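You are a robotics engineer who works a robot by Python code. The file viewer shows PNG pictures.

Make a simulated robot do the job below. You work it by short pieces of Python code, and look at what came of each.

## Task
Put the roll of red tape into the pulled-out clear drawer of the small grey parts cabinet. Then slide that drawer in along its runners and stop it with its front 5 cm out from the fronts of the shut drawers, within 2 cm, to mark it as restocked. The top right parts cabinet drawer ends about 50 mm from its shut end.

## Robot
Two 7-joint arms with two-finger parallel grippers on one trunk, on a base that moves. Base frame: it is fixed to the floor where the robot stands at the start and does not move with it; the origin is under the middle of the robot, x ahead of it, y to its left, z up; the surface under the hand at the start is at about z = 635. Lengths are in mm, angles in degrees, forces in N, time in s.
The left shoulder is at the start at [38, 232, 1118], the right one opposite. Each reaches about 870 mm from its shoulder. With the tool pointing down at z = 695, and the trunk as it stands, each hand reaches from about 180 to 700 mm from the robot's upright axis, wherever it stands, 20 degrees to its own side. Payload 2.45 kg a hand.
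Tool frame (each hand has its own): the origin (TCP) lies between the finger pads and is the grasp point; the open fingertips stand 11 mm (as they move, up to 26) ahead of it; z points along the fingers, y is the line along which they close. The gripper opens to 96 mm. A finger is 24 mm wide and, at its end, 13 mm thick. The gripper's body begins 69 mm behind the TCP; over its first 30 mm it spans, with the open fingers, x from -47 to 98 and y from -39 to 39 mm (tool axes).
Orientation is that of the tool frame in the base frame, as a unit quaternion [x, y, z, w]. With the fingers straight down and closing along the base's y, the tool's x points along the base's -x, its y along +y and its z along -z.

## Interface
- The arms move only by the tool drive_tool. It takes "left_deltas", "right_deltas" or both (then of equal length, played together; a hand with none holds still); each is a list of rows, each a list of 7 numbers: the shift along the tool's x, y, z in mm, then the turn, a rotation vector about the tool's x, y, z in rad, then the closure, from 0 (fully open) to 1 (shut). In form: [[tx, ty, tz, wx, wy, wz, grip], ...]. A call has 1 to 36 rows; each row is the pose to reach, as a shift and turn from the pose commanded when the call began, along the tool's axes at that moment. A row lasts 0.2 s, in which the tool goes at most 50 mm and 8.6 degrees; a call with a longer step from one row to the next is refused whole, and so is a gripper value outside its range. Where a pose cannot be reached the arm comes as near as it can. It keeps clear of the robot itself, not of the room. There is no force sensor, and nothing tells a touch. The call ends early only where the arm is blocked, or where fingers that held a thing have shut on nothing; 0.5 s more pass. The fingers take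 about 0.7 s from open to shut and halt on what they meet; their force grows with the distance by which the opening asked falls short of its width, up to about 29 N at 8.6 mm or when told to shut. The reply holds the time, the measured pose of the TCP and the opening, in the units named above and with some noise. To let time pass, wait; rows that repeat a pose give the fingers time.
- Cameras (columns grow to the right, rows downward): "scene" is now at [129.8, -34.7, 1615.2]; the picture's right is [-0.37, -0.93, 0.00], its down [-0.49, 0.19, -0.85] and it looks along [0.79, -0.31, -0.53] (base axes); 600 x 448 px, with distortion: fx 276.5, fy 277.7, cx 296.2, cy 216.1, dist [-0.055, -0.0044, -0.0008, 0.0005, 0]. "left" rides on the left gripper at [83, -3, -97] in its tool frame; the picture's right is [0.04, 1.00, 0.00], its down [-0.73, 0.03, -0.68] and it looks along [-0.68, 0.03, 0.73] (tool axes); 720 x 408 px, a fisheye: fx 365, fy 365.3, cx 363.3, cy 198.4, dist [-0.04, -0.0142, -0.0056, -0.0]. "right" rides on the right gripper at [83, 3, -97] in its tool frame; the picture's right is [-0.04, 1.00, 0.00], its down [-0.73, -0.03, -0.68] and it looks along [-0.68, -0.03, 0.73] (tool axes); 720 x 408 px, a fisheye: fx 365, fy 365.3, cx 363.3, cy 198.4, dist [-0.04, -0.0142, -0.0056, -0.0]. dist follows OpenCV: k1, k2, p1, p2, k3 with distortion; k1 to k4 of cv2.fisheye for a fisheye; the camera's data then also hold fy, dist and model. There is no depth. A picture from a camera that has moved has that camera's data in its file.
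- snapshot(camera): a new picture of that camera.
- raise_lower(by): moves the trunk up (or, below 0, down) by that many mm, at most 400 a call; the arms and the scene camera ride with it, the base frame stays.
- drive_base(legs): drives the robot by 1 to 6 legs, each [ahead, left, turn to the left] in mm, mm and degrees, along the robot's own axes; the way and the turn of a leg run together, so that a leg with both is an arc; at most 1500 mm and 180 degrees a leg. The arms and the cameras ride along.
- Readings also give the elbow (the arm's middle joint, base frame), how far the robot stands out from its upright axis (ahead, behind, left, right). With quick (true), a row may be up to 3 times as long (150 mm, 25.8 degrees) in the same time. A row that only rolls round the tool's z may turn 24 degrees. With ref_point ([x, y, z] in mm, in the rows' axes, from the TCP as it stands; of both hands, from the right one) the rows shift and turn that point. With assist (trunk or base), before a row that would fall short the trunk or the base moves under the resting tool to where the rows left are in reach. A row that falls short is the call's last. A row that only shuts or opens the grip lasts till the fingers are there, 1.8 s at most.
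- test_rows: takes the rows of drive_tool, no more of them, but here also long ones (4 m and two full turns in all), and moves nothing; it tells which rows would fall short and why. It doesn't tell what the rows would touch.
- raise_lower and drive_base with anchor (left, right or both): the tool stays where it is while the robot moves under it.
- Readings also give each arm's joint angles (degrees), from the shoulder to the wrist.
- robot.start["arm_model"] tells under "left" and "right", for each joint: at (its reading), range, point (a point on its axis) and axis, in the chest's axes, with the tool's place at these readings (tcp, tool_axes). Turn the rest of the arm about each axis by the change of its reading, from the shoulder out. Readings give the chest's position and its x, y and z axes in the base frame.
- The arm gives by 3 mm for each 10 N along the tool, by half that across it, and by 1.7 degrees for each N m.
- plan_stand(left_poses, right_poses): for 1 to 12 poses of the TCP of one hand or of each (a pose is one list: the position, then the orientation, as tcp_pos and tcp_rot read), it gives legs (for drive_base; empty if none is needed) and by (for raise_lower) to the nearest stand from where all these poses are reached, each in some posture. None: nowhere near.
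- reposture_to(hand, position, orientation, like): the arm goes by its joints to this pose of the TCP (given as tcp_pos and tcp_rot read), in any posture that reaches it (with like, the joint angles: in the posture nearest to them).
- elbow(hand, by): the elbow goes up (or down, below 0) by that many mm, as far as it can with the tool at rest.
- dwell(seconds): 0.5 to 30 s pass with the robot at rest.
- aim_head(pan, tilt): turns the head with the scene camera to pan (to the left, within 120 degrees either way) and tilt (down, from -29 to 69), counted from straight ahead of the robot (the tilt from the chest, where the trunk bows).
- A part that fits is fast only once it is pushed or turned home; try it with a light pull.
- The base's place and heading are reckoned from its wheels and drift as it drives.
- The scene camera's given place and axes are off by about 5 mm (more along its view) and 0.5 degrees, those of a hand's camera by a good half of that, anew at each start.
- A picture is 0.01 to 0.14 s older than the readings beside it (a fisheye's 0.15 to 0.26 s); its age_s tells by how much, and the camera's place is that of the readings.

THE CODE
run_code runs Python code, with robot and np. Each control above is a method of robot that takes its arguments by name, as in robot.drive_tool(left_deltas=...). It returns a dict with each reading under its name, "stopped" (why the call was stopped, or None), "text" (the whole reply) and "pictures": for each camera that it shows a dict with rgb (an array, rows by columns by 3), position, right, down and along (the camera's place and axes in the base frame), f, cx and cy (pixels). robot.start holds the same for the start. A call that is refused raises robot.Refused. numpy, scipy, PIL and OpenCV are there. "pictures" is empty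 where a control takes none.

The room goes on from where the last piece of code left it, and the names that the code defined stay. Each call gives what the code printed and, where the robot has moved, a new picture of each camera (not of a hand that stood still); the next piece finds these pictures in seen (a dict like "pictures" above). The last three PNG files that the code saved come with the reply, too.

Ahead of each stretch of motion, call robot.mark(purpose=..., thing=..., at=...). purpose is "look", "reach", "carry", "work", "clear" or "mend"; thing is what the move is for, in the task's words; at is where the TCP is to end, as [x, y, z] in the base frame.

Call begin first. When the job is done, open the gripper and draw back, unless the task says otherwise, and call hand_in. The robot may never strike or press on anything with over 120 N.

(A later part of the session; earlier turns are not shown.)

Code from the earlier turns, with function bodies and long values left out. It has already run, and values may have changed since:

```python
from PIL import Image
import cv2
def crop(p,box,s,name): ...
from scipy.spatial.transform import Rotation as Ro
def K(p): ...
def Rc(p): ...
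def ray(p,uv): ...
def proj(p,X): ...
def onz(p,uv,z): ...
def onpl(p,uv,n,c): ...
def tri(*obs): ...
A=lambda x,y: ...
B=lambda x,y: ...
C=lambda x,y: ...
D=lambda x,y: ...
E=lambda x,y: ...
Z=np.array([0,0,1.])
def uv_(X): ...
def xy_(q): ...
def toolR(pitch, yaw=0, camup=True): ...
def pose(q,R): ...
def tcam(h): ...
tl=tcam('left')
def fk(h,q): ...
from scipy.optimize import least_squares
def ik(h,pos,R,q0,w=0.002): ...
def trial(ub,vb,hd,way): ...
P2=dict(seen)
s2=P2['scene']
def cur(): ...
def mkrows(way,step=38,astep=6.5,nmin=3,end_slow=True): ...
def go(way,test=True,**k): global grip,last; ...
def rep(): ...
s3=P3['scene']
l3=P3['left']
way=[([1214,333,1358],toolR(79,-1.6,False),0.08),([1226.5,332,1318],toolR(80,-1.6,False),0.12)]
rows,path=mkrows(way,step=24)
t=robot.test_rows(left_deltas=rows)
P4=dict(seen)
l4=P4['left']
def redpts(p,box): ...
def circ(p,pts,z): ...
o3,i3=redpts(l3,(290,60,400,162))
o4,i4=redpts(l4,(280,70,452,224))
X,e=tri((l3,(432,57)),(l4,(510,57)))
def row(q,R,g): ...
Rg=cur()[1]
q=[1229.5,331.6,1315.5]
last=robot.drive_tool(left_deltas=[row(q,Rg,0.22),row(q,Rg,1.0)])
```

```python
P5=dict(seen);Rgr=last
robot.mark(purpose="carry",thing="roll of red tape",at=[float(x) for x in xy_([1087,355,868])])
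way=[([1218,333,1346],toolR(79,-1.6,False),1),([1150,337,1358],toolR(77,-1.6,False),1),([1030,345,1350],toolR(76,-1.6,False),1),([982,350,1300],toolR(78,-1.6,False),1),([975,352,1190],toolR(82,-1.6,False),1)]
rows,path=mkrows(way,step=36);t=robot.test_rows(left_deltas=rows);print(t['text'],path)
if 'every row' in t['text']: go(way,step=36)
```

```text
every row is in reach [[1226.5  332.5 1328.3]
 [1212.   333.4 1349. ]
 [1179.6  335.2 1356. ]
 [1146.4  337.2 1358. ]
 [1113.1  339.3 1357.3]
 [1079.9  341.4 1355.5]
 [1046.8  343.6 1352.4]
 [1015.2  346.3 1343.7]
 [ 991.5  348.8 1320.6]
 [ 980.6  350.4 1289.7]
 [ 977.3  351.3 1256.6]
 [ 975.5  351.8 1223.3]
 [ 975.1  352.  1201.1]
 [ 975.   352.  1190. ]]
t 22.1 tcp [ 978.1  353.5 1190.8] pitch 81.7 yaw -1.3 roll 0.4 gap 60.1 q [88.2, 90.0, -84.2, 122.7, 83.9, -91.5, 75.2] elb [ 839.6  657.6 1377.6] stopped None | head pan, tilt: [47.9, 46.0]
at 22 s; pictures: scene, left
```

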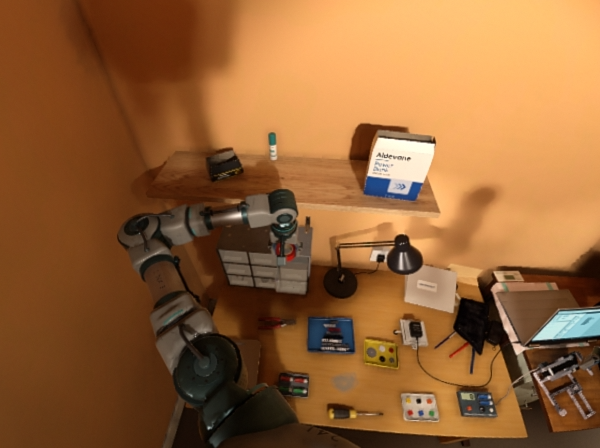

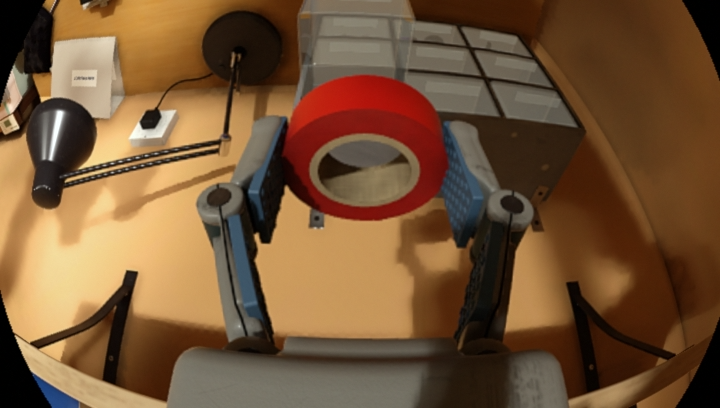

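```python
P6=dict(seen);l6=P6['left'];l2=P2['left']
def avg(cam,n=6):
    ps=[robot.snapshot(camera=cam)['pictures'][cam] for _ in range(n)]
    p=dict(ps[-1]);p['rgb']=np.mean([np.asarray(x['rgb'],float) for x in ps],0)
    for k in('position','right','down','along'):p[k]=np.mean([x[k] for x in ps],0)
    return p
l6=avg('left')
def cropg(p,box,s,name,gain=1.8):
    q=dict(p);q['rgb']=np.clip(np.asarray(p['rgb'],float)*gain,0,255);crop(q,box,s,name)
cropg(l6,(280,0,440,110),8,'a.png');cropg(l6,(400,0,600,240),5,'b.png',2.2);cropg(s3,(205,200,325,305),9,'c.png')
print(uv_(l6['position']),uv_(l2['position']))
```

```text
[ 882.   353.  1275.6] [ 836.2  160.5 1400.7]
at 22 s; pictures: a.png, b.png, c.png
```

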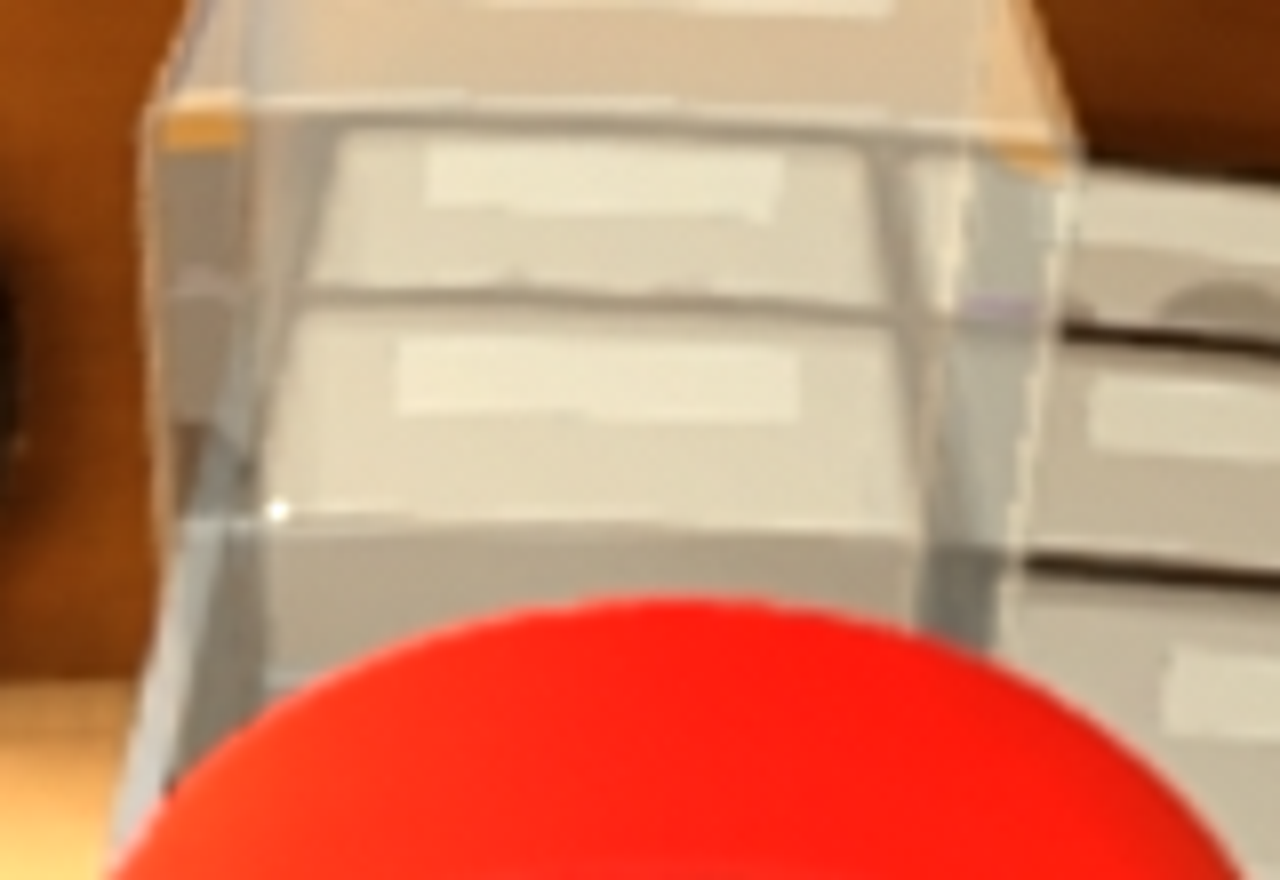

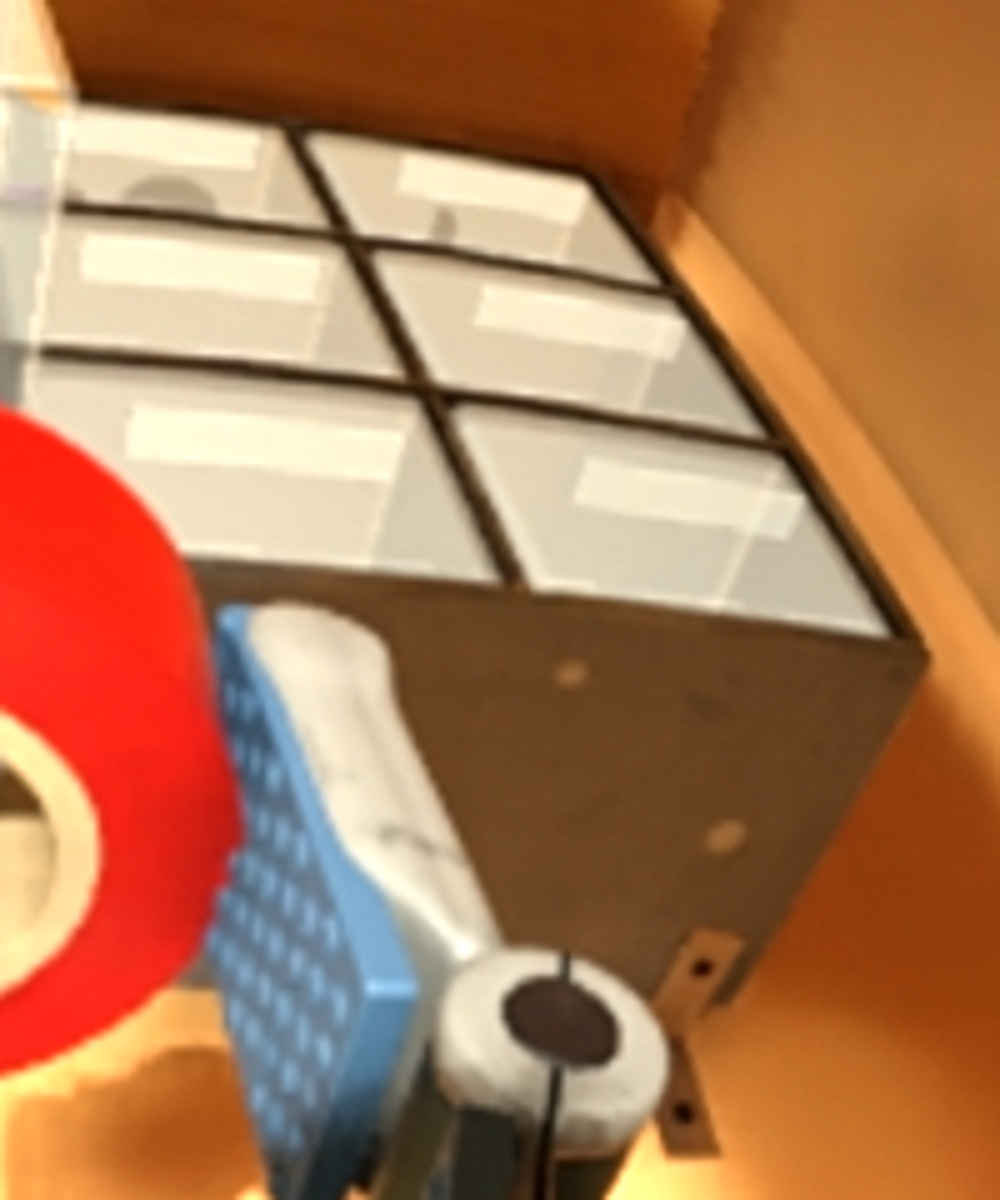

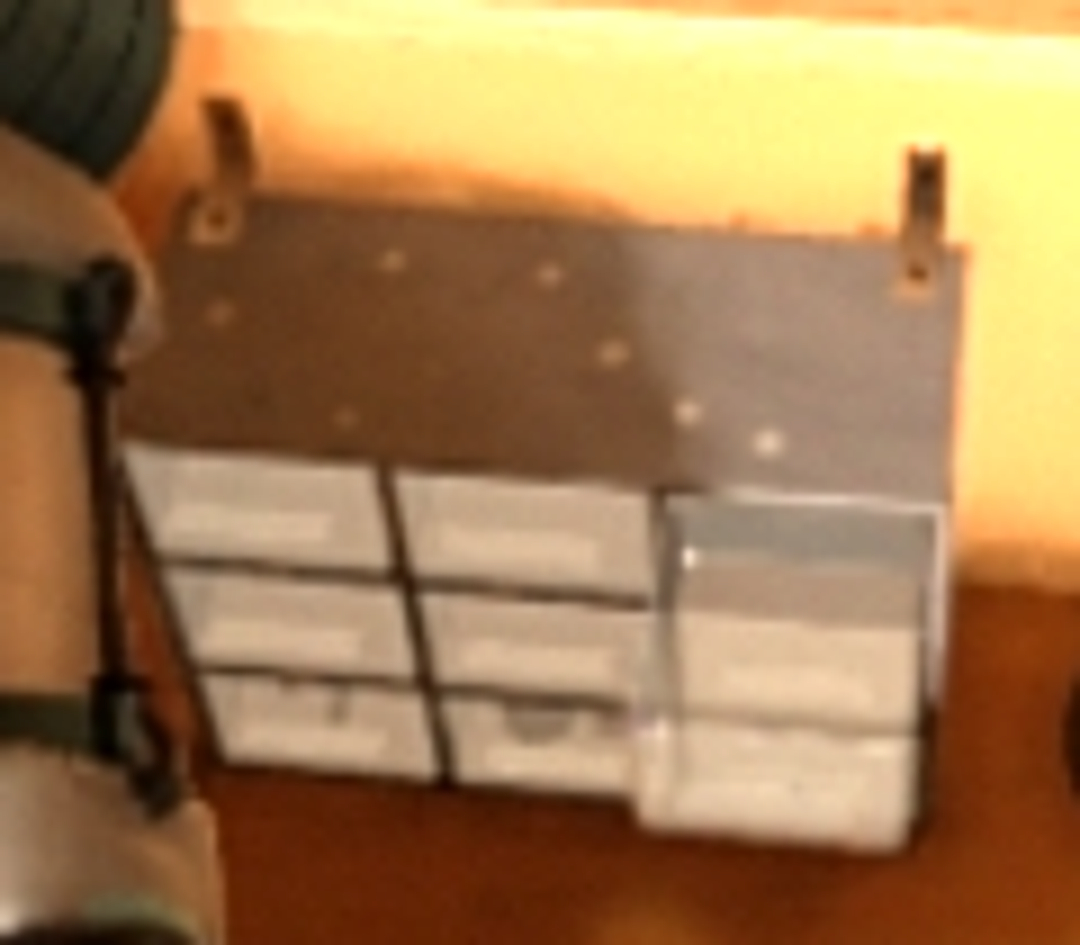

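```python
th=np.radians(-24.6)
U=np.array([np.cos(th),np.sin(th),0]);V=np.array([-np.sin(th),np.cos(th),0]);W=np.stack([U,V,Z])
def cr(x0,y0,s): return lambda x,y:(x0+x/s-.5,y0+y/s-.5)
c2=cr(480,0,5);c6a=cr(280,0,8);c6b=cr(400,0,5);c3=cr(205,200,9)
def T(nm,*o):
    X,e=tri(*o);print(nm,uv_(X),np.array(e));return uv_(X)
T('wall screw R hand',(l2,c2(653,691)),(l6,(317,219.5)))
T('wall screw R',(l2,c2(653,691)),(s3,c3(928,168)))
T('TFR',(l2,c2(402,272)),(s3,c3(948,505)))
T('dot1',(l2,c2(626,232)),(s3,c3(768,441)))
T('dot2',(l2,c2(719,216)),(s3,c3(687,411)))
T('dot3',(l2,c2(815,246)),(s3,c3(613,352)))
T('dot5',(l6,c6b(570,674)),(s3,c3(346,418)))
T('dot6',(l6,c6b(725,836)),(s3,c3(219,312)))
T('lamp joint',(l2,(517,122)),(l6,(226,147)))
def model(x):
    u0,v0,w,zt,d,a=x
    Rz=Ro.from_euler('z',a,degrees=True).as_matrix()
    return lambda du,dv,z:xy_(np.array([u0,v0,0])+Rz@np.array([du,dv,z]))
def res(x):
    u0,v0,w,zt,d,a=x;M=model(x)
    o=[(l2,c2(402,272),M(0,0,zt)),(l2,c2(552,638),M(d,0,zt)),(l2,c2(95,42),M(0,0,635)),(l2,c2(248,318),M(d,0,635)),(l6,c6b(928,650),M(0,w,zt)),(l6,c6b(603,172),M(0,w,635))]
    return np.concatenate([proj(p,X)[0]-q for p,q,X in o]+[[a*1.]])
s=least_squares(res,[1140,330,390,935,150,0]);print(s.x,s.fun);cab=s.x
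u0=cab[0]
print('grid on front',[uv_(onpl(l6,c6b(*q),U,u0-2)) for q in [(895,637),(535,592),(505,585),(420,400),(40,368),(45,348),(405,380),(452,408),(780,452)]])
print('l2',[uv_(onpl(l2,c2(*q),U,u0)) for q in [(411,250),(670,100),(690,92)]])
for z in (920,925,930):
    print(z,'rim l6',[uv_(onz(l6,c6a(*q),z)) for q in [(148,103),(1080,138),(163,500),(1005,620)]])
    print('   rim l2',[uv_(onz(l2,c2(*q),z)) for q in [(411,250),(278,0),(670,100),(632,0)]])
for z in (835,840): print('floor back',[uv_(onz(l2,c2(*q),z)) for q in [(385,200),(565,88),(525,10)]],[uv_(onz(l6,c6a(*q),z)) for q in [(240,20),(268,680),(985,20),(915,620)]])
rep()
```

```text
wall screw R hand [1295.2  331.4  972.9] [0.4 0.4]
wall screw R [1320.6  338.8  950.5] [1.3 1.3]
TFR [1137.4  315.8  922.3] [2.4 2.4]
dot1 [1169.2  401.9  919.4] [1.3 1.3]
dot2 [1180.7  441.4  922.6] [1.2 1.2]
dot3 [1212.1  481.4  923.4] [1.1 1.1]
dot5 [1176.9  606.5  903.7] [0.1 0.1]
dot6 [1231.3  682.3  909.5] [0.2 0.2]
lamp joint [1216.5  195.8  905.6] [1.7 1.7]
[1130.9  311.8  392.   928.8  161.1   -0.1] [-0.5  0.5 -0.   0.5 -0.7 -0.6  1.2 -1.3  0.1 -0.4 -0.2  0.9 -0.1]
grid on front [array([1128.9,  689.5,  929.2]), array([1128.9,  570.8,  930.6]), array([1128.9,  562.7,  929. ]), array([1128.9,  562.6,  842.5]), array([1128.9,  450.9,  845.2]), array([1128.9,  453.5,  833.8]), array([1128.9,  560.8,  831.9]), array([1128.9,  572.1,  844.8]), array([1128.9,  689.7,  840. ])]
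l2 [array([1130.9,  321.6,  920.4]), array([1130.9,  437.5,  923.9]), array([1130.9,  446.1,  925.8])]
920 rim l6 [array([1011.9,  318.2,  920. ]), array([1012.7,  437.5,  920. ]), array([1073.6,  317.4,  920. ]), array([1089.7,  436. ,  920. ])]
   rim l2 [array([1131.1,  321.7,  920. ]), array([1038.2,  321.2,  920. ]), array([1133.3,  439.5,  920. ]), array([1095.6,  440.8,  920. ])]
925 rim l6 [array([1009.9,  319. ,  925. ]), array([1010.7,  436.7,  925. ]), array([1070.8,  318.2,  925. ]), array([1086.6,  435.2,  925. ])]
   rim l2 [array([1128. ,  320.3,  925. ]), array([1036.1,  319.8,  925. ]), array([1130.2,  436.9,  925. ]), array([1092.8,  438.1,  925. ])]
930 rim l6 [array([1008. ,  319.8,  930. ]), array([1008.8,  435.8,  930. ]), array([1068. ,  319.1,  930. ]), array([1083.6,  434.4,  930. ])]
   rim l2 [array([1124.9,  318.8,  930. ]), array([1033.9,  318.3,  930. ]), array([1127. ,  434.2,  930. ]), array([1090.1,  435.5,  930. ])]
floor back [array([1161. ,  345.5,  835. ]), array([1159.7,  438.5,  835. ]), array([1124.6,  436.5,  835. ])] [array([1030.8,  319.1,  835. ]), array([1160.,  320.,  835.]), array([1026.7,  434.7,  835. ]), array([1142.9,  434.2,  835. ])]
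floor back [array([1158.1,  344. ,  840. ]), array([1156.8,  436.3,  840. ]), array([1122. ,  434.3,  840. ])] [array([1029. ,  319.7,  840. ]), array([1156.7,  320.6,  840. ]), array([1024.9,  434. ,  840. ]), array([1139.9,  433.5,  840. ])]
t 22.1 tcp [ 967.9  380.7 1190.8] pitch 81.7 yaw 0.3 roll 0.4 gap 60.1 q [88.2, 90.0, -84.2, 122.7, 83.9, -91.5, 75.2] elb [ 820.9  680.8 1377.6] stopped None | head pan, tilt: [47.9, 46.0]
at 22 s; pictures: none, as the robot has not moved
```

```python
robot.mark(purpose="carry",thing="roll of red tape",at=[float(x) for x in xy_([1071,378,868])])
way=[([970,379,1060],toolR(85,-32,False),1),([992,378,985],toolR(86,-45,False),1)]
rows,path=mkrows(way,step=36);t=robot.test_rows(left_deltas=rows);print(t['text'],path)
if 'every row' in t['text']: go(way,step=36)
```

```text
every row is in reach [[ 967.9  380.6 1183.8]
 [ 968.   380.4 1168.7]
 [ 968.1  380.1 1147.8]
 [ 968.5  379.8 1124.8]
 [ 969.   379.5 1100. ]
 [ 969.6  379.2 1073.4]
 [ 971.9  378.8 1044.9]
 [ 981.1  378.4 1014.7]
 [ 988.4  378.1  994.9]
 [ 992.   378.   985. ]]
t 24.7 tcp [991.1 376.  983.5] pitch 85.9 yaw -45.3 roll -0.1 gap 60.1 q [76.9, 80.5, -107.2, 105.1, 77.1, -57.8, 26.0] elb [ 856.9  638.5 1350.9] stopped None | head pan, tilt: [47.9, 46.0]
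at 25 s; pictures: scene, left
```

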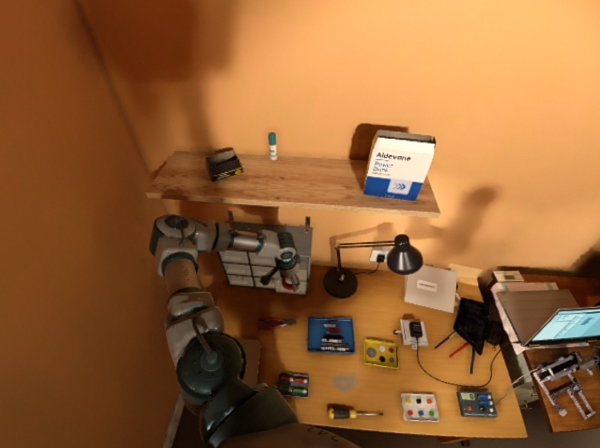

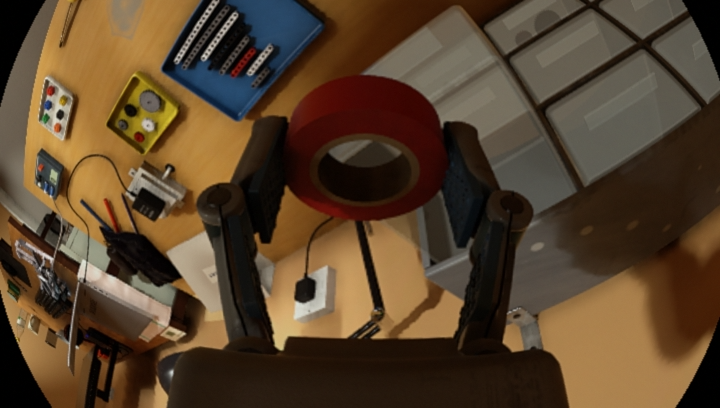

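```python
from PIL import ImageDraw
l7=avg('left');P7=dict(seen)
def box(u0,u1,v0,v1,z0,z1):
    c=[np.array([u,v,z]) for u in(u0,u1) for v in (v0,v1) for z in (z0,z1)]
    return [(c[i],c[j]) for i in range(8) for j in range(i) if bin(i^j).count('1')==1]
def overlay(p,bx,s,name,sets,gain=2):
    im=Image.fromarray(np.clip(np.asarray(p['rgb'],float)*gain,0,255).astype(np.uint8)).crop(bx);im=im.resize((im.width*s,im.height*s),Image.BICUBIC);d=ImageDraw.Draw(im)
    for segs,col in sets:
        for a,b in segs:
            q=(proj(p,np.linspace(a,b,14)@W)-bx[:2]+.5)*s
            for x,y in q:d.ellipse([x-1.3,y-1.3,x+1.3,y+1.3],fill=col)
    im.save(name)
overlay(l7,(340,0,720,350),3,'a.png',[(box(1010.5,1161,318.5,438,835,922),'lime'),(box(1131,1292,312,704,635,929),'magenta')])
cropg(l7,(400,0,620,220),5,'b.png',2.4)
T('dot1',(l2,c2(626,232)),(l7,(537.5,246.5)));T('dot2',(l2,c2(719,216)),(l7,(587,230)));T('dot3',(l2,c2(815,246)),(l7,(633,226.5)));T('TFR',(l2,c2(402,272)),(l7,(425,277)))
print('shelf front',[uv_(onz(s2,q,1288)) for q in [(146,192),(230,198),(439,212)]])
print('shelf lower edge',[uv_(onpl(l6,q,U,1063)) for q in [(30,345),(135,397),(580,397),(680,355)]])
print('knuckle',[onpl(tl,q,[1,0,0],13) for q in [(195,203),(534,208)]])
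```

```text
dot1 [1156.2  394.1  936. ] [0.3 0.3]
dot2 [1169.7  433.8  935.9] [0. 0.]
dot3 [1199.2  472.1  938.1] [0.3 0.3]
TFR [1126.2  311.3  936.6] [0.6 0.6]
shelf front [array([1069.3,  837.9, 1288. ]), array([1065.4,  563.9, 1288. ]), array([1062.4,  -52.5, 1288. ])]
shelf lower edge [array([1063. ,  140.2, 1268. ]), array([1063. ,  256.2, 1270.3]), array([1063. ,  515.5, 1268.2]), array([1063. ,  632.6, 1268.6])]
knuckle [array([ 13. , -49.6, -26.2]), array([ 13. ,  51.9, -24.2])]
at 25 s; pictures: a.png, b.png
```

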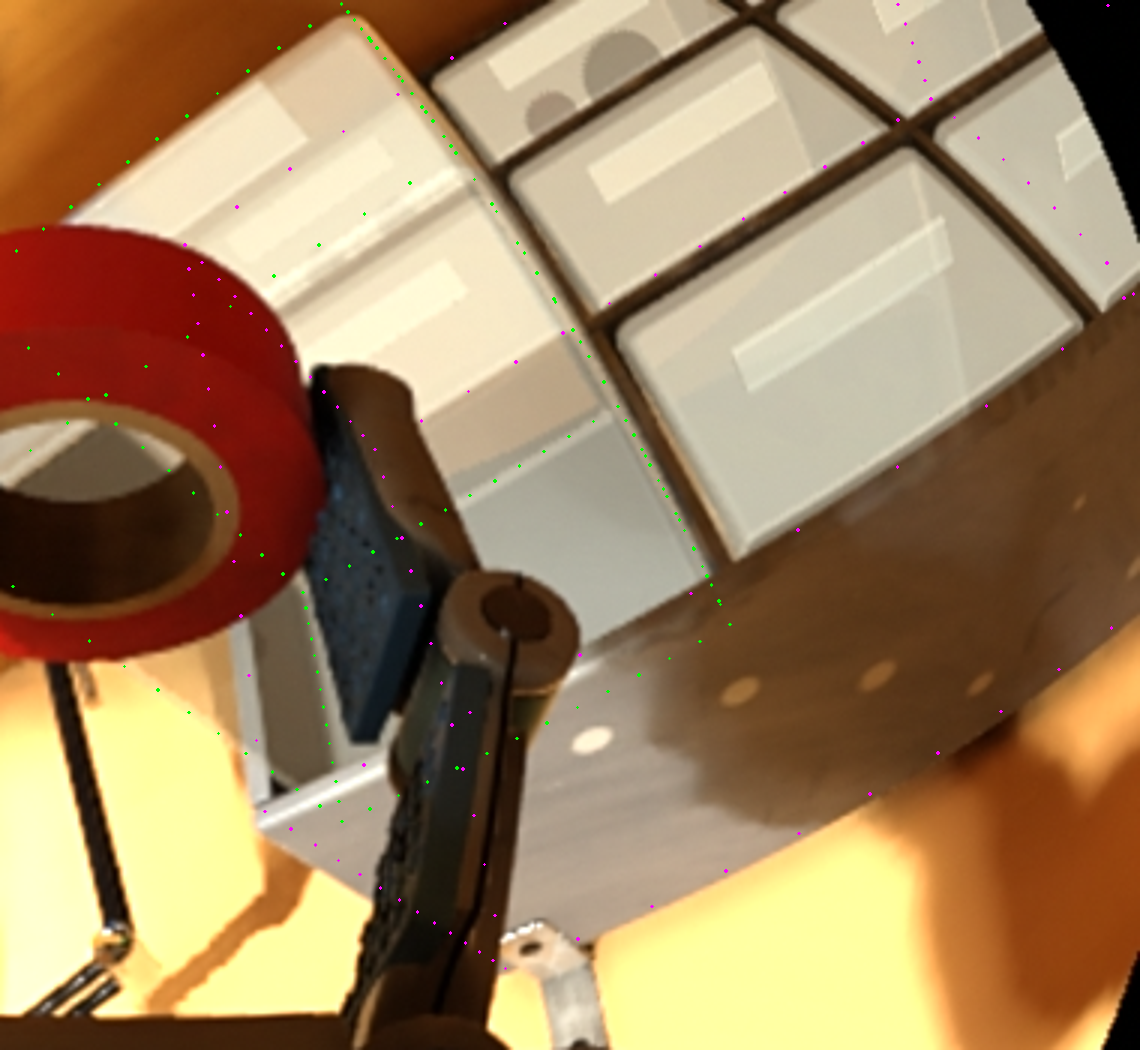

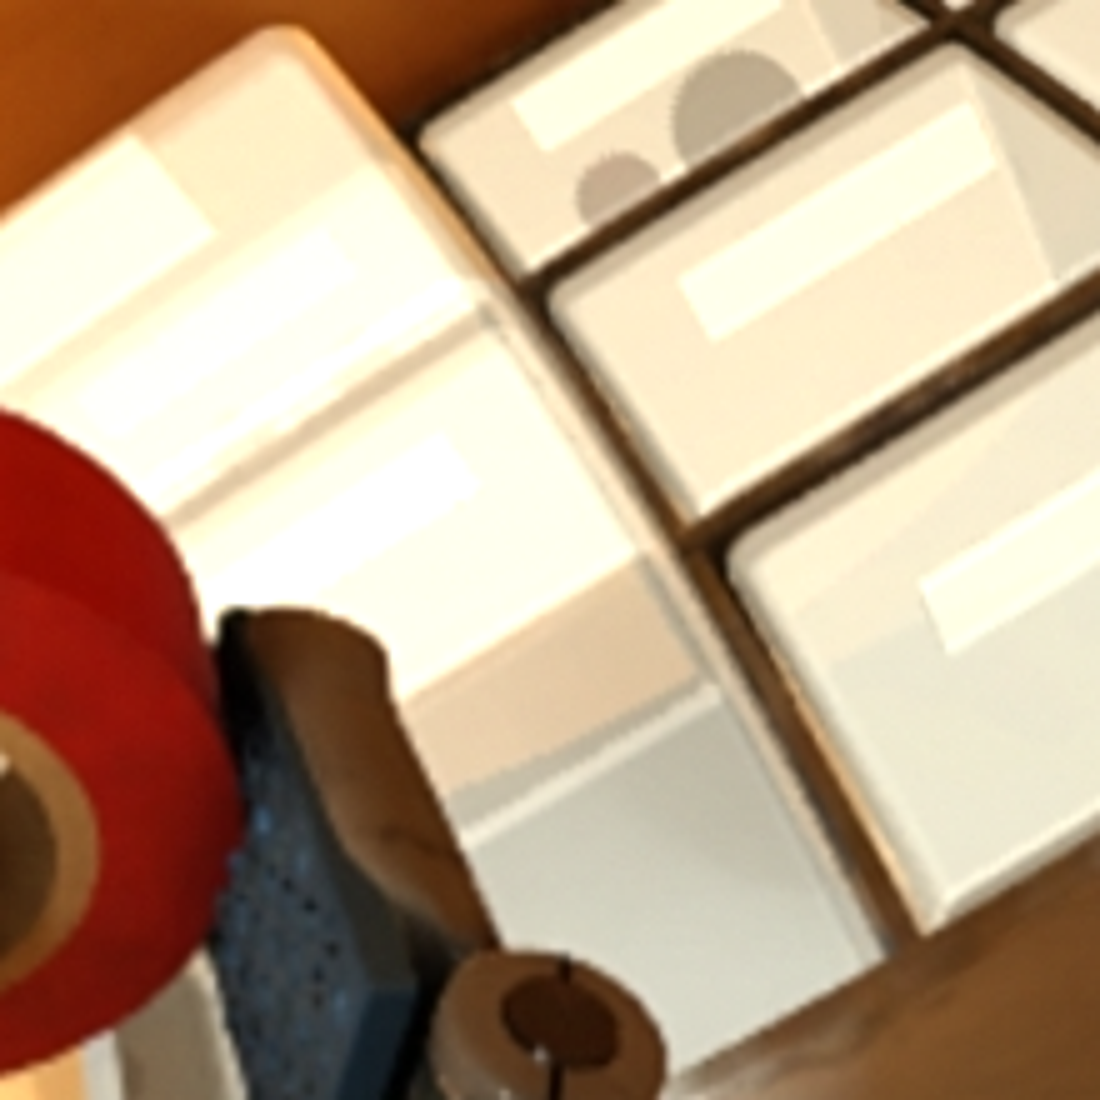

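```python
c7=cr(340,0,3)
ties={'dot1':[(l2,c2(626,232)),(l7,c7(592,740))],'dot2':[(l2,c2(719,216)),(l7,c7(740,691))],'dot3':[(l2,c2(815,246)),(l7,c7(877,676))],'dot4':[(l2,c2(904,308)),(l7,c7(981,684))],
'TFR':[(l2,c2(402,272)),(l7,c7(256,822))],'topscrew':[(l2,c2(588,564)),(l7,c7(530,947))],'wallscrew':[(l2,c2(653,691)),(l6,(317,219.5))],
'mid TR':[(l2,c2(688,92)),(l7,c7(738,562))],'cross12':[(l6,c6b(430,391)),(l7,c7(905,130))],'cross23':[(l6,c6b(352,240)),(l7,c7(758,10))],
'mid TL':[(l6,c6b(505,585)),(l7,c7(1085,324))],'open TL':[(l6,c6a(1080,136)),(l7,c7(352,8))],
'handle FL':[(l6,c6b(398,478)),(l7,c7(953,262))],'handle FR':[(l6,c6b(127,457)),(l7,c7(748,392))],'handle L2':[(l6,c6b(406,428)),(l7,c7(944,216))],'handle R2':[(l6,c6b(133,406)),(l7,c7(731,351))],
'lamp':[(l2,(517,122)),(l6,(226,147)),(l7,(378,316))],'floor back L':[(l2,c2(565,88)),(l7,c7(608,412))],'knot':[(l3,(432,57)),(l4,(510,57))]}
def adj(p,x):
    q=dict(p);R=Rc(p);q['position']=p['position']+R@x[:3];R=R@Ro.from_rotvec(np.radians(x[3:6])).as_matrix()
    q['right'],q['down'],q['along']=R.T;return q
def res(x,show=False):
    o=[]
    for k,ob in ties.items():
        ob=[(adj(p,x),q) for p,q in ob];X,_=tri(*ob);e=np.concatenate([proj(p,X)[0]-q for p,q in ob]);o.append(e)
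        if show:print(k,uv_(X),e)
    return np.concatenate(o+[x[:3]/3,x[3:]/0.3])
s=least_squares(res,np.zeros(6),loss='soft_l1');cx=s.x;print(np.round(cx,2).tolist());res(cx,True)
L7=adj(l7,cx);L6=adj(l6,cx)
print('front grid',[uv_(onpl(L7,c7(*q),U,1125)) for q in [(615,328),(738,560),(910,146),(600,311),(712,574)]])
for z in (924,928):print([uv_(onz(L6,c6a(*q),z)) for q in [(148,103),(1080,138),(163,500),(1005,620)]],[uv_(onz(L7,c7(*q),z)) for q in [(352,8),(60,222),(712,574),(530,240)]])
```

```text
[11.24, -5.81, -1.48, -0.0, 0.06, -0.21]
dot1 [1157.7  406.3  933.3] [ 0.2  0.1 -0.4 -0.2]
dot2 [1170.6  445.6  933.5] [-0.  -0.   0.1  0. ]
dot3 [1200.9  484.3  933.9] [-0.2 -0.   0.3  0.1]
dot4 [1245.7  522.   933.5] [-0.2 -0.   0.4  0.1]
TFR [1129.8  324.1  930.8] [ 0.2  0.1 -0.4 -0.3]
topscrew [1263.9  345.9  934.3] [-0.1 -0.   0.1  0.1]
wallscrew [1295.7  343.5  968. ] [-0.8 -0.7  0.4  1.2]
mid TR [1131.5  457.3  925.4] [ 0.8  0.3 -1.8 -0.8]
cross12 [1105.2  563.9  863.7] [-0.8  0.1  0.8 -0.8]
cross23 [1088.9  554.1  806.9] [ 0.8 -0.1 -0.8  0.8]
mid TL [1113.4  565.6  938.5] [-0.8  0.1  0.8 -0.9]
open TL [994.9 448.7 919.7] [ 2.3 -9.1 11.  19.7]
handle FL [1104.3  542.1  910.3] [-0.7  0.   0.9 -0.7]
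handle FR [1111.6  477.6  902.2] [ 1.2  0.5 -2.2  0.4]
handle L2 [1086.   539.   915.4] [-0.1  0.   0.2 -0.2]
handle R2 [1094.9  476.6  905. ] [ 1.7  0.7 -3.   0.6]
lamp [1214.8  206.9  902. ] [-1.1 -0.7  0.2  0.2  1.2  1. ]
floor back L [1156.1  446.7  840.1] [-0.1 -0.1  0.3  0.2]
knot [1171.   426.8 1283.8] [ 0.5  0.8 -0.7 -1.4]
front grid [array([1125. ,  460.6,  845.8]), array([1125. ,  458.1,  930.9]), array([1125. ,  571.7,  847.3]), array([1125. ,  459.6,  836.6]), array([1125. ,  451.3,  930.6])]
[array([1003.9,  330. ,  924. ]), array([1004.2,  446.9,  924. ]), array([1064.4,  329.5,  924. ]), array([1079.5,  445.7,  924. ])] [array([982.6, 450.4, 924. ]), array([982.2, 395.5, 924. ]), array([1134.2,  451.4,  924. ]), array([1032. ,  451.8,  924. ])]
[array([1002.3,  330.7,  928. ]), array([1002.6,  446.2,  928. ]), array([1062.1,  330.2,  928. ]), array([1077.1,  445. ,  928. ])] [array([981.1, 450.4, 928. ]), array([980.8, 397. , 928. ]), array([1128.7,  451.3,  928. ]), array([1029.2,  451.7,  928. ])]
at 25 s; pictures: none, as the robot has not moved
```

```python
ties['open TL']=[(l6,c6a(1080,136)),(l7,c7(466,172))]
def res(x,show=False):
    o=[]
    for k,ob in ties.items():
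        ob=[(adj(p,x),q) for p,q in ob];X,_=tri(*ob);e=np.concatenate([proj(p,X)[0]-q for p,q in ob]);o.append(e)
        if show:print(k,uv_(X),e)
    t=adj(tl,x);a=onpl(t,(497,143),[1,0,0],12);b=onpl(t,(232,135),[1,0,0],12)
    return np.concatenate(o+[[(a[1]+b[1])/2/0.5,((a[2]+b[2])/2-11)/1.],x[:3]/2,x[3:]/0.3])
s=least_squares(res,np.zeros(6));cx=s.x;print(np.round(cx,2).tolist());res(cx,True)
L7=adj(l7,cx);L6=adj(l6,cx);L2=adj(l2,cx)
for uu in (1122,1126):print('front grid',[uv_(onpl(L7,c7(*q),U,uu)) for q in [(615,328),(738,560),(910,146),(600,311),(712,574),(508,180),(432,85)]])
for z in (924,928):print([uv_(onz(L6,c6a(*q),z)) for q in [(148,103),(1080,138),(163,500),(1005,620)]],[uv_(onz(L7,c7(*q),z)) for q in [(466,172),(275,295),(712,574)]])
for z in (838,842):print('bottom',[uv_(onz(L7,c7(*q),z)) for q in [(352,8),(60,222)]])
cropg(l7,(350,0,600,200),5,'a.png',1.6)
```

```text
[-0.43, -0.17, 0.59, -0.17, 0.07, -0.0]
dot1 [1157.4  393.3  935.5] [-0.1 -0.   0.1  0.1]
dot2 [1170.8  433.   935.4] [-0.2 -0.1  0.4  0.2]
dot3 [1201.6  472.   935.8] [-0.2 -0.   0.4  0.1]
dot4 [1246.8  510.   935.6] [-0.2 -0.   0.3  0.1]
TFR [1128.4  310.7  933.6] [-0.2 -0.1  0.4  0.2]
topscrew [1263.1  332.4  937.5] [-0.3 -0.1  0.5  0.2]
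wallscrew [1298.   331.4  972.2] [ 0.3  0.3 -0.2 -0.5]
mid TR [1131.9  445.   926.6] [ 0.6  0.2 -1.3 -0.6]
cross12 [1134.9  570.9  829.3] [-0.1  0.   0.1 -0.1]
cross23 [1135.9  573.5  728.9] [ 1.  -0.1 -0.9  0.8]
mid TL [1132.   564.7  926.7] [ 0.3 -0.  -0.2  0.3]
open TL [1011.2  436.6  927.2] [ 0.3  0.3 -0.8 -0.2]
handle FL [1127.8  542.7  889.5] [-0.3  0.   0.3 -0.2]
handle FR [1132.6  470.4  884.2] [-0. -0.  0. -0.]
handle L2 [1109.6  540.6  892.5] [ 0.5 -0.  -0.5  0.5]
handle R2 [1116.4  469.9  884.7] [ 0.3  0.1 -0.5  0.1]
lamp [1215.5  194.3  905.8] [-0.3 -0.2 -1.7 -2.5  4.   2. ]
floor back L [1156.7  434.3  840.9] [-0.4 -0.2  0.9  0.5]
knot [1177.2  415.8 1287.2] [ 0.3  0.6 -0.5 -1. ]
front grid [array([1122. ,  448. ,  849.4]), array([1122. ,  445.5,  934.2]), array([1122. ,  558.9,  851.1]), array([1122. ,  447. ,  840.2]), array([1122. ,  438.7,  933.9]), array([1122. ,  446.9,  758.7]), array([1122. ,  446.3,  667.1])]
front grid [array([1126. ,  448.2,  844.8]), array([1126. ,  445.7,  931.3]), array([1126. ,  561.4,  846.6]), array([1126. ,  447.2,  835.4]), array([1126. ,  438.7,  931.1]), array([1126. ,  447.1,  752.3]), array([1126. ,  446.5,  658.8])]
[array([1011.7,  318.9,  924. ]), array([1012.5,  436.9,  924. ]), array([1072.9,  318.2,  924. ]), array([1088.7,  435.5,  924. ])] [array([1013.4,  436.8,  924. ]), array([1012.6,  399. ,  924. ]), array([1135.9,  438.8,  924. ])]
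[array([1010.2,  319.5,  928. ]), array([1010.9,  436.2,  928. ]), array([1070.6,  318.8,  928. ]), array([1086.2,  434.9,  928. ])] [array([1011.1,  436.9,  928. ]), array([1010.3,  400. ,  928. ]), array([1130.3,  438.7,  928. ])]
bottom [array([1012.1,  438.6,  838. ]), array([1011.3,  350.8,  838. ])]
bottom [array([1010.6,  438.6,  842. ]), array([1009.9,  352.3,  842. ])]
at 25 s; pictures: a.png
```

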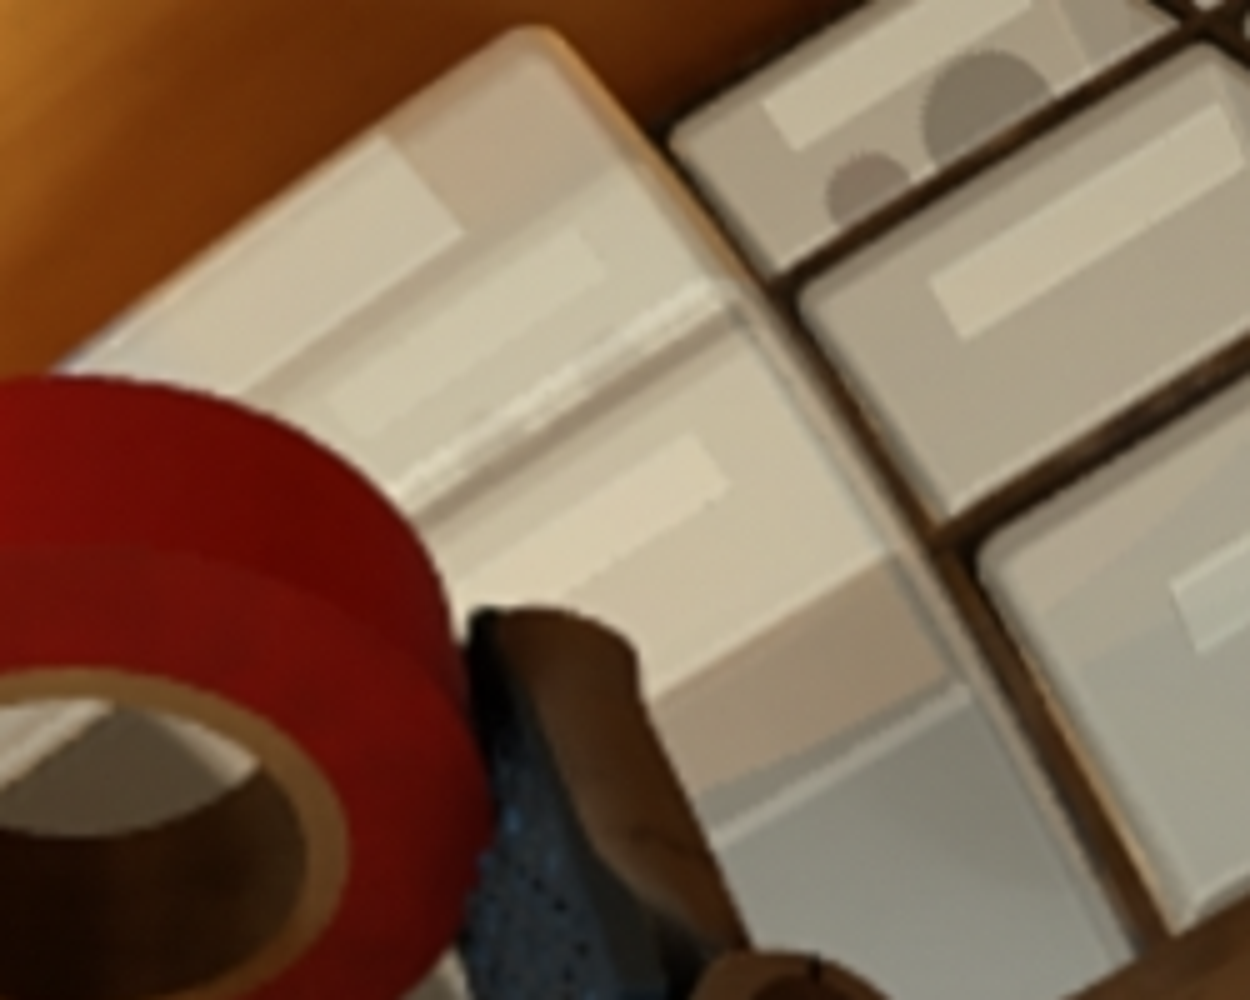

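```python
robot.mark(purpose="carry",thing="roll of red tape",at=[float(x) for x in xy_([1070,378,875])])
last=robot.elbow(hand='left',by=-130);rep()
if last['left_elbow'][2]<1270:
    way=[([1048,378,978],toolR(86,-45,False),1),([1070,378,958],toolR(86,-45,False),1)]
    rows,path=mkrows(way,step=24);t=robot.test_rows(left_deltas=rows);print(t['text'],path)
    if 'every row' in t['text']: go(way,step=24)
```

```text
t 27.1 tcp [990.6 376.1 983.8] pitch 86.2 yaw -45.2 roll -0.2 gap 60.1 q [1.0, 65.3, -12.5, 105.2, 62.0, -82.4, 16.5] elb [ 800.3  652.  1225.9] stopped None | head pan, tilt: [47.9, 46.0]
every row is in reach [[ 999.   376.5  983.7]
 [1015.8  377.2  982.8]
 [1036.6  377.9  980.3]
 [1056.2  378.   973.7]
 [1065.7  378.   963.5]
 [1070.   378.   958. ]]
t 28.7 tcp [1069.1  377.7  958.8] pitch 86.2 yaw -45.2 roll -0.2 gap 60.1 q [15.9, 58.1, -18.7, 84.0, 59.5, -82.7, 1.8] elb [ 826.3  603.2 1201.2] stopped None | head pan, tilt: [47.9, 46.0]
at 29 s; pictures: scene, left
```

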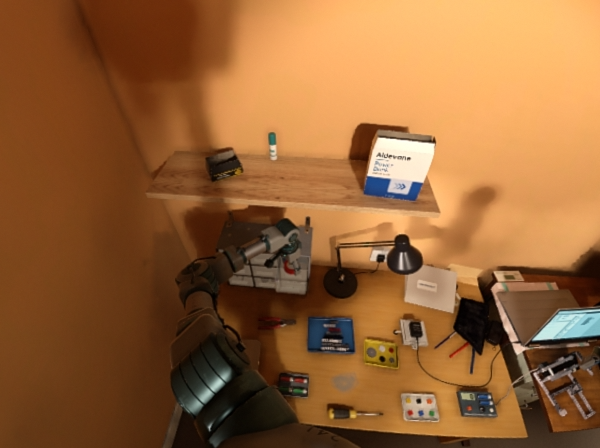

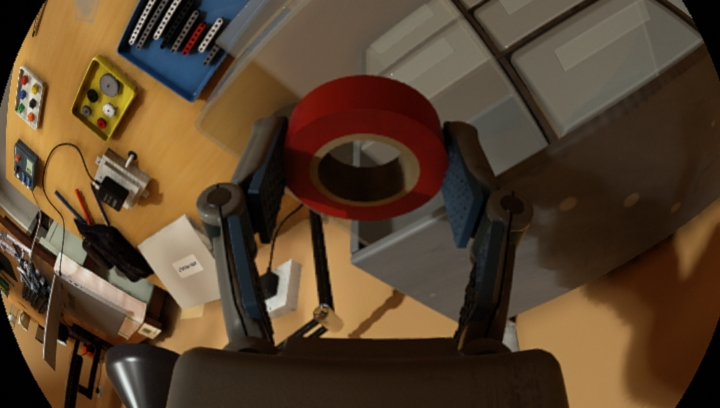

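```python
l8=avg('left');L8=adj(l8,cx)
overlay(L8,(170,0,720,330),2,'a.png',[(box(1010,1159,318.5,438,840,928),'lime'),(box(1128.5,1290,311,702,635,935),'magenta')])
cropg(l8,(180,0,400,190),5,'b.png',1.7);cropg(l8,(480,0,720,240),5,'c.png',2)
print('rim FR',uv_(onz(L8,(195,125),928)));T('open TR',(L6,c6a(148,103)),(L8,(195,125)))
T('dot1',(L7,c7(592,740)),(L8,(568,204)));T('dot2',(L7,c7(740,691)),(L8,(632,200)));T('TFR',(L7,c7(256,822)),(L8,(351,263)))
T('midBR',(L7,c7(615,328)),(L8,(510,55)));T('midTR',(L7,c7(738,562)),(L8,(558,139)))
```

```text
rim FR [1015.3  328.5  928. ]
open TR [1015.9  317.2  915.2] [0.6 0.6]
dot1 [ 964.6  436.2 1064.3] [12.3 12.3]
dot2 [ 981.6  436.7 1053.3] [8.9 8.9]
TFR [1139.8  303.3  925.5] [0.3 0.3]
midBR [1141.9  449.3  826.6] [0.3 0.3]
midTR [1133.3  445.2  926.6] [0.5 0.5]
at 29 s; pictures: a.png, b.png, c.png
```

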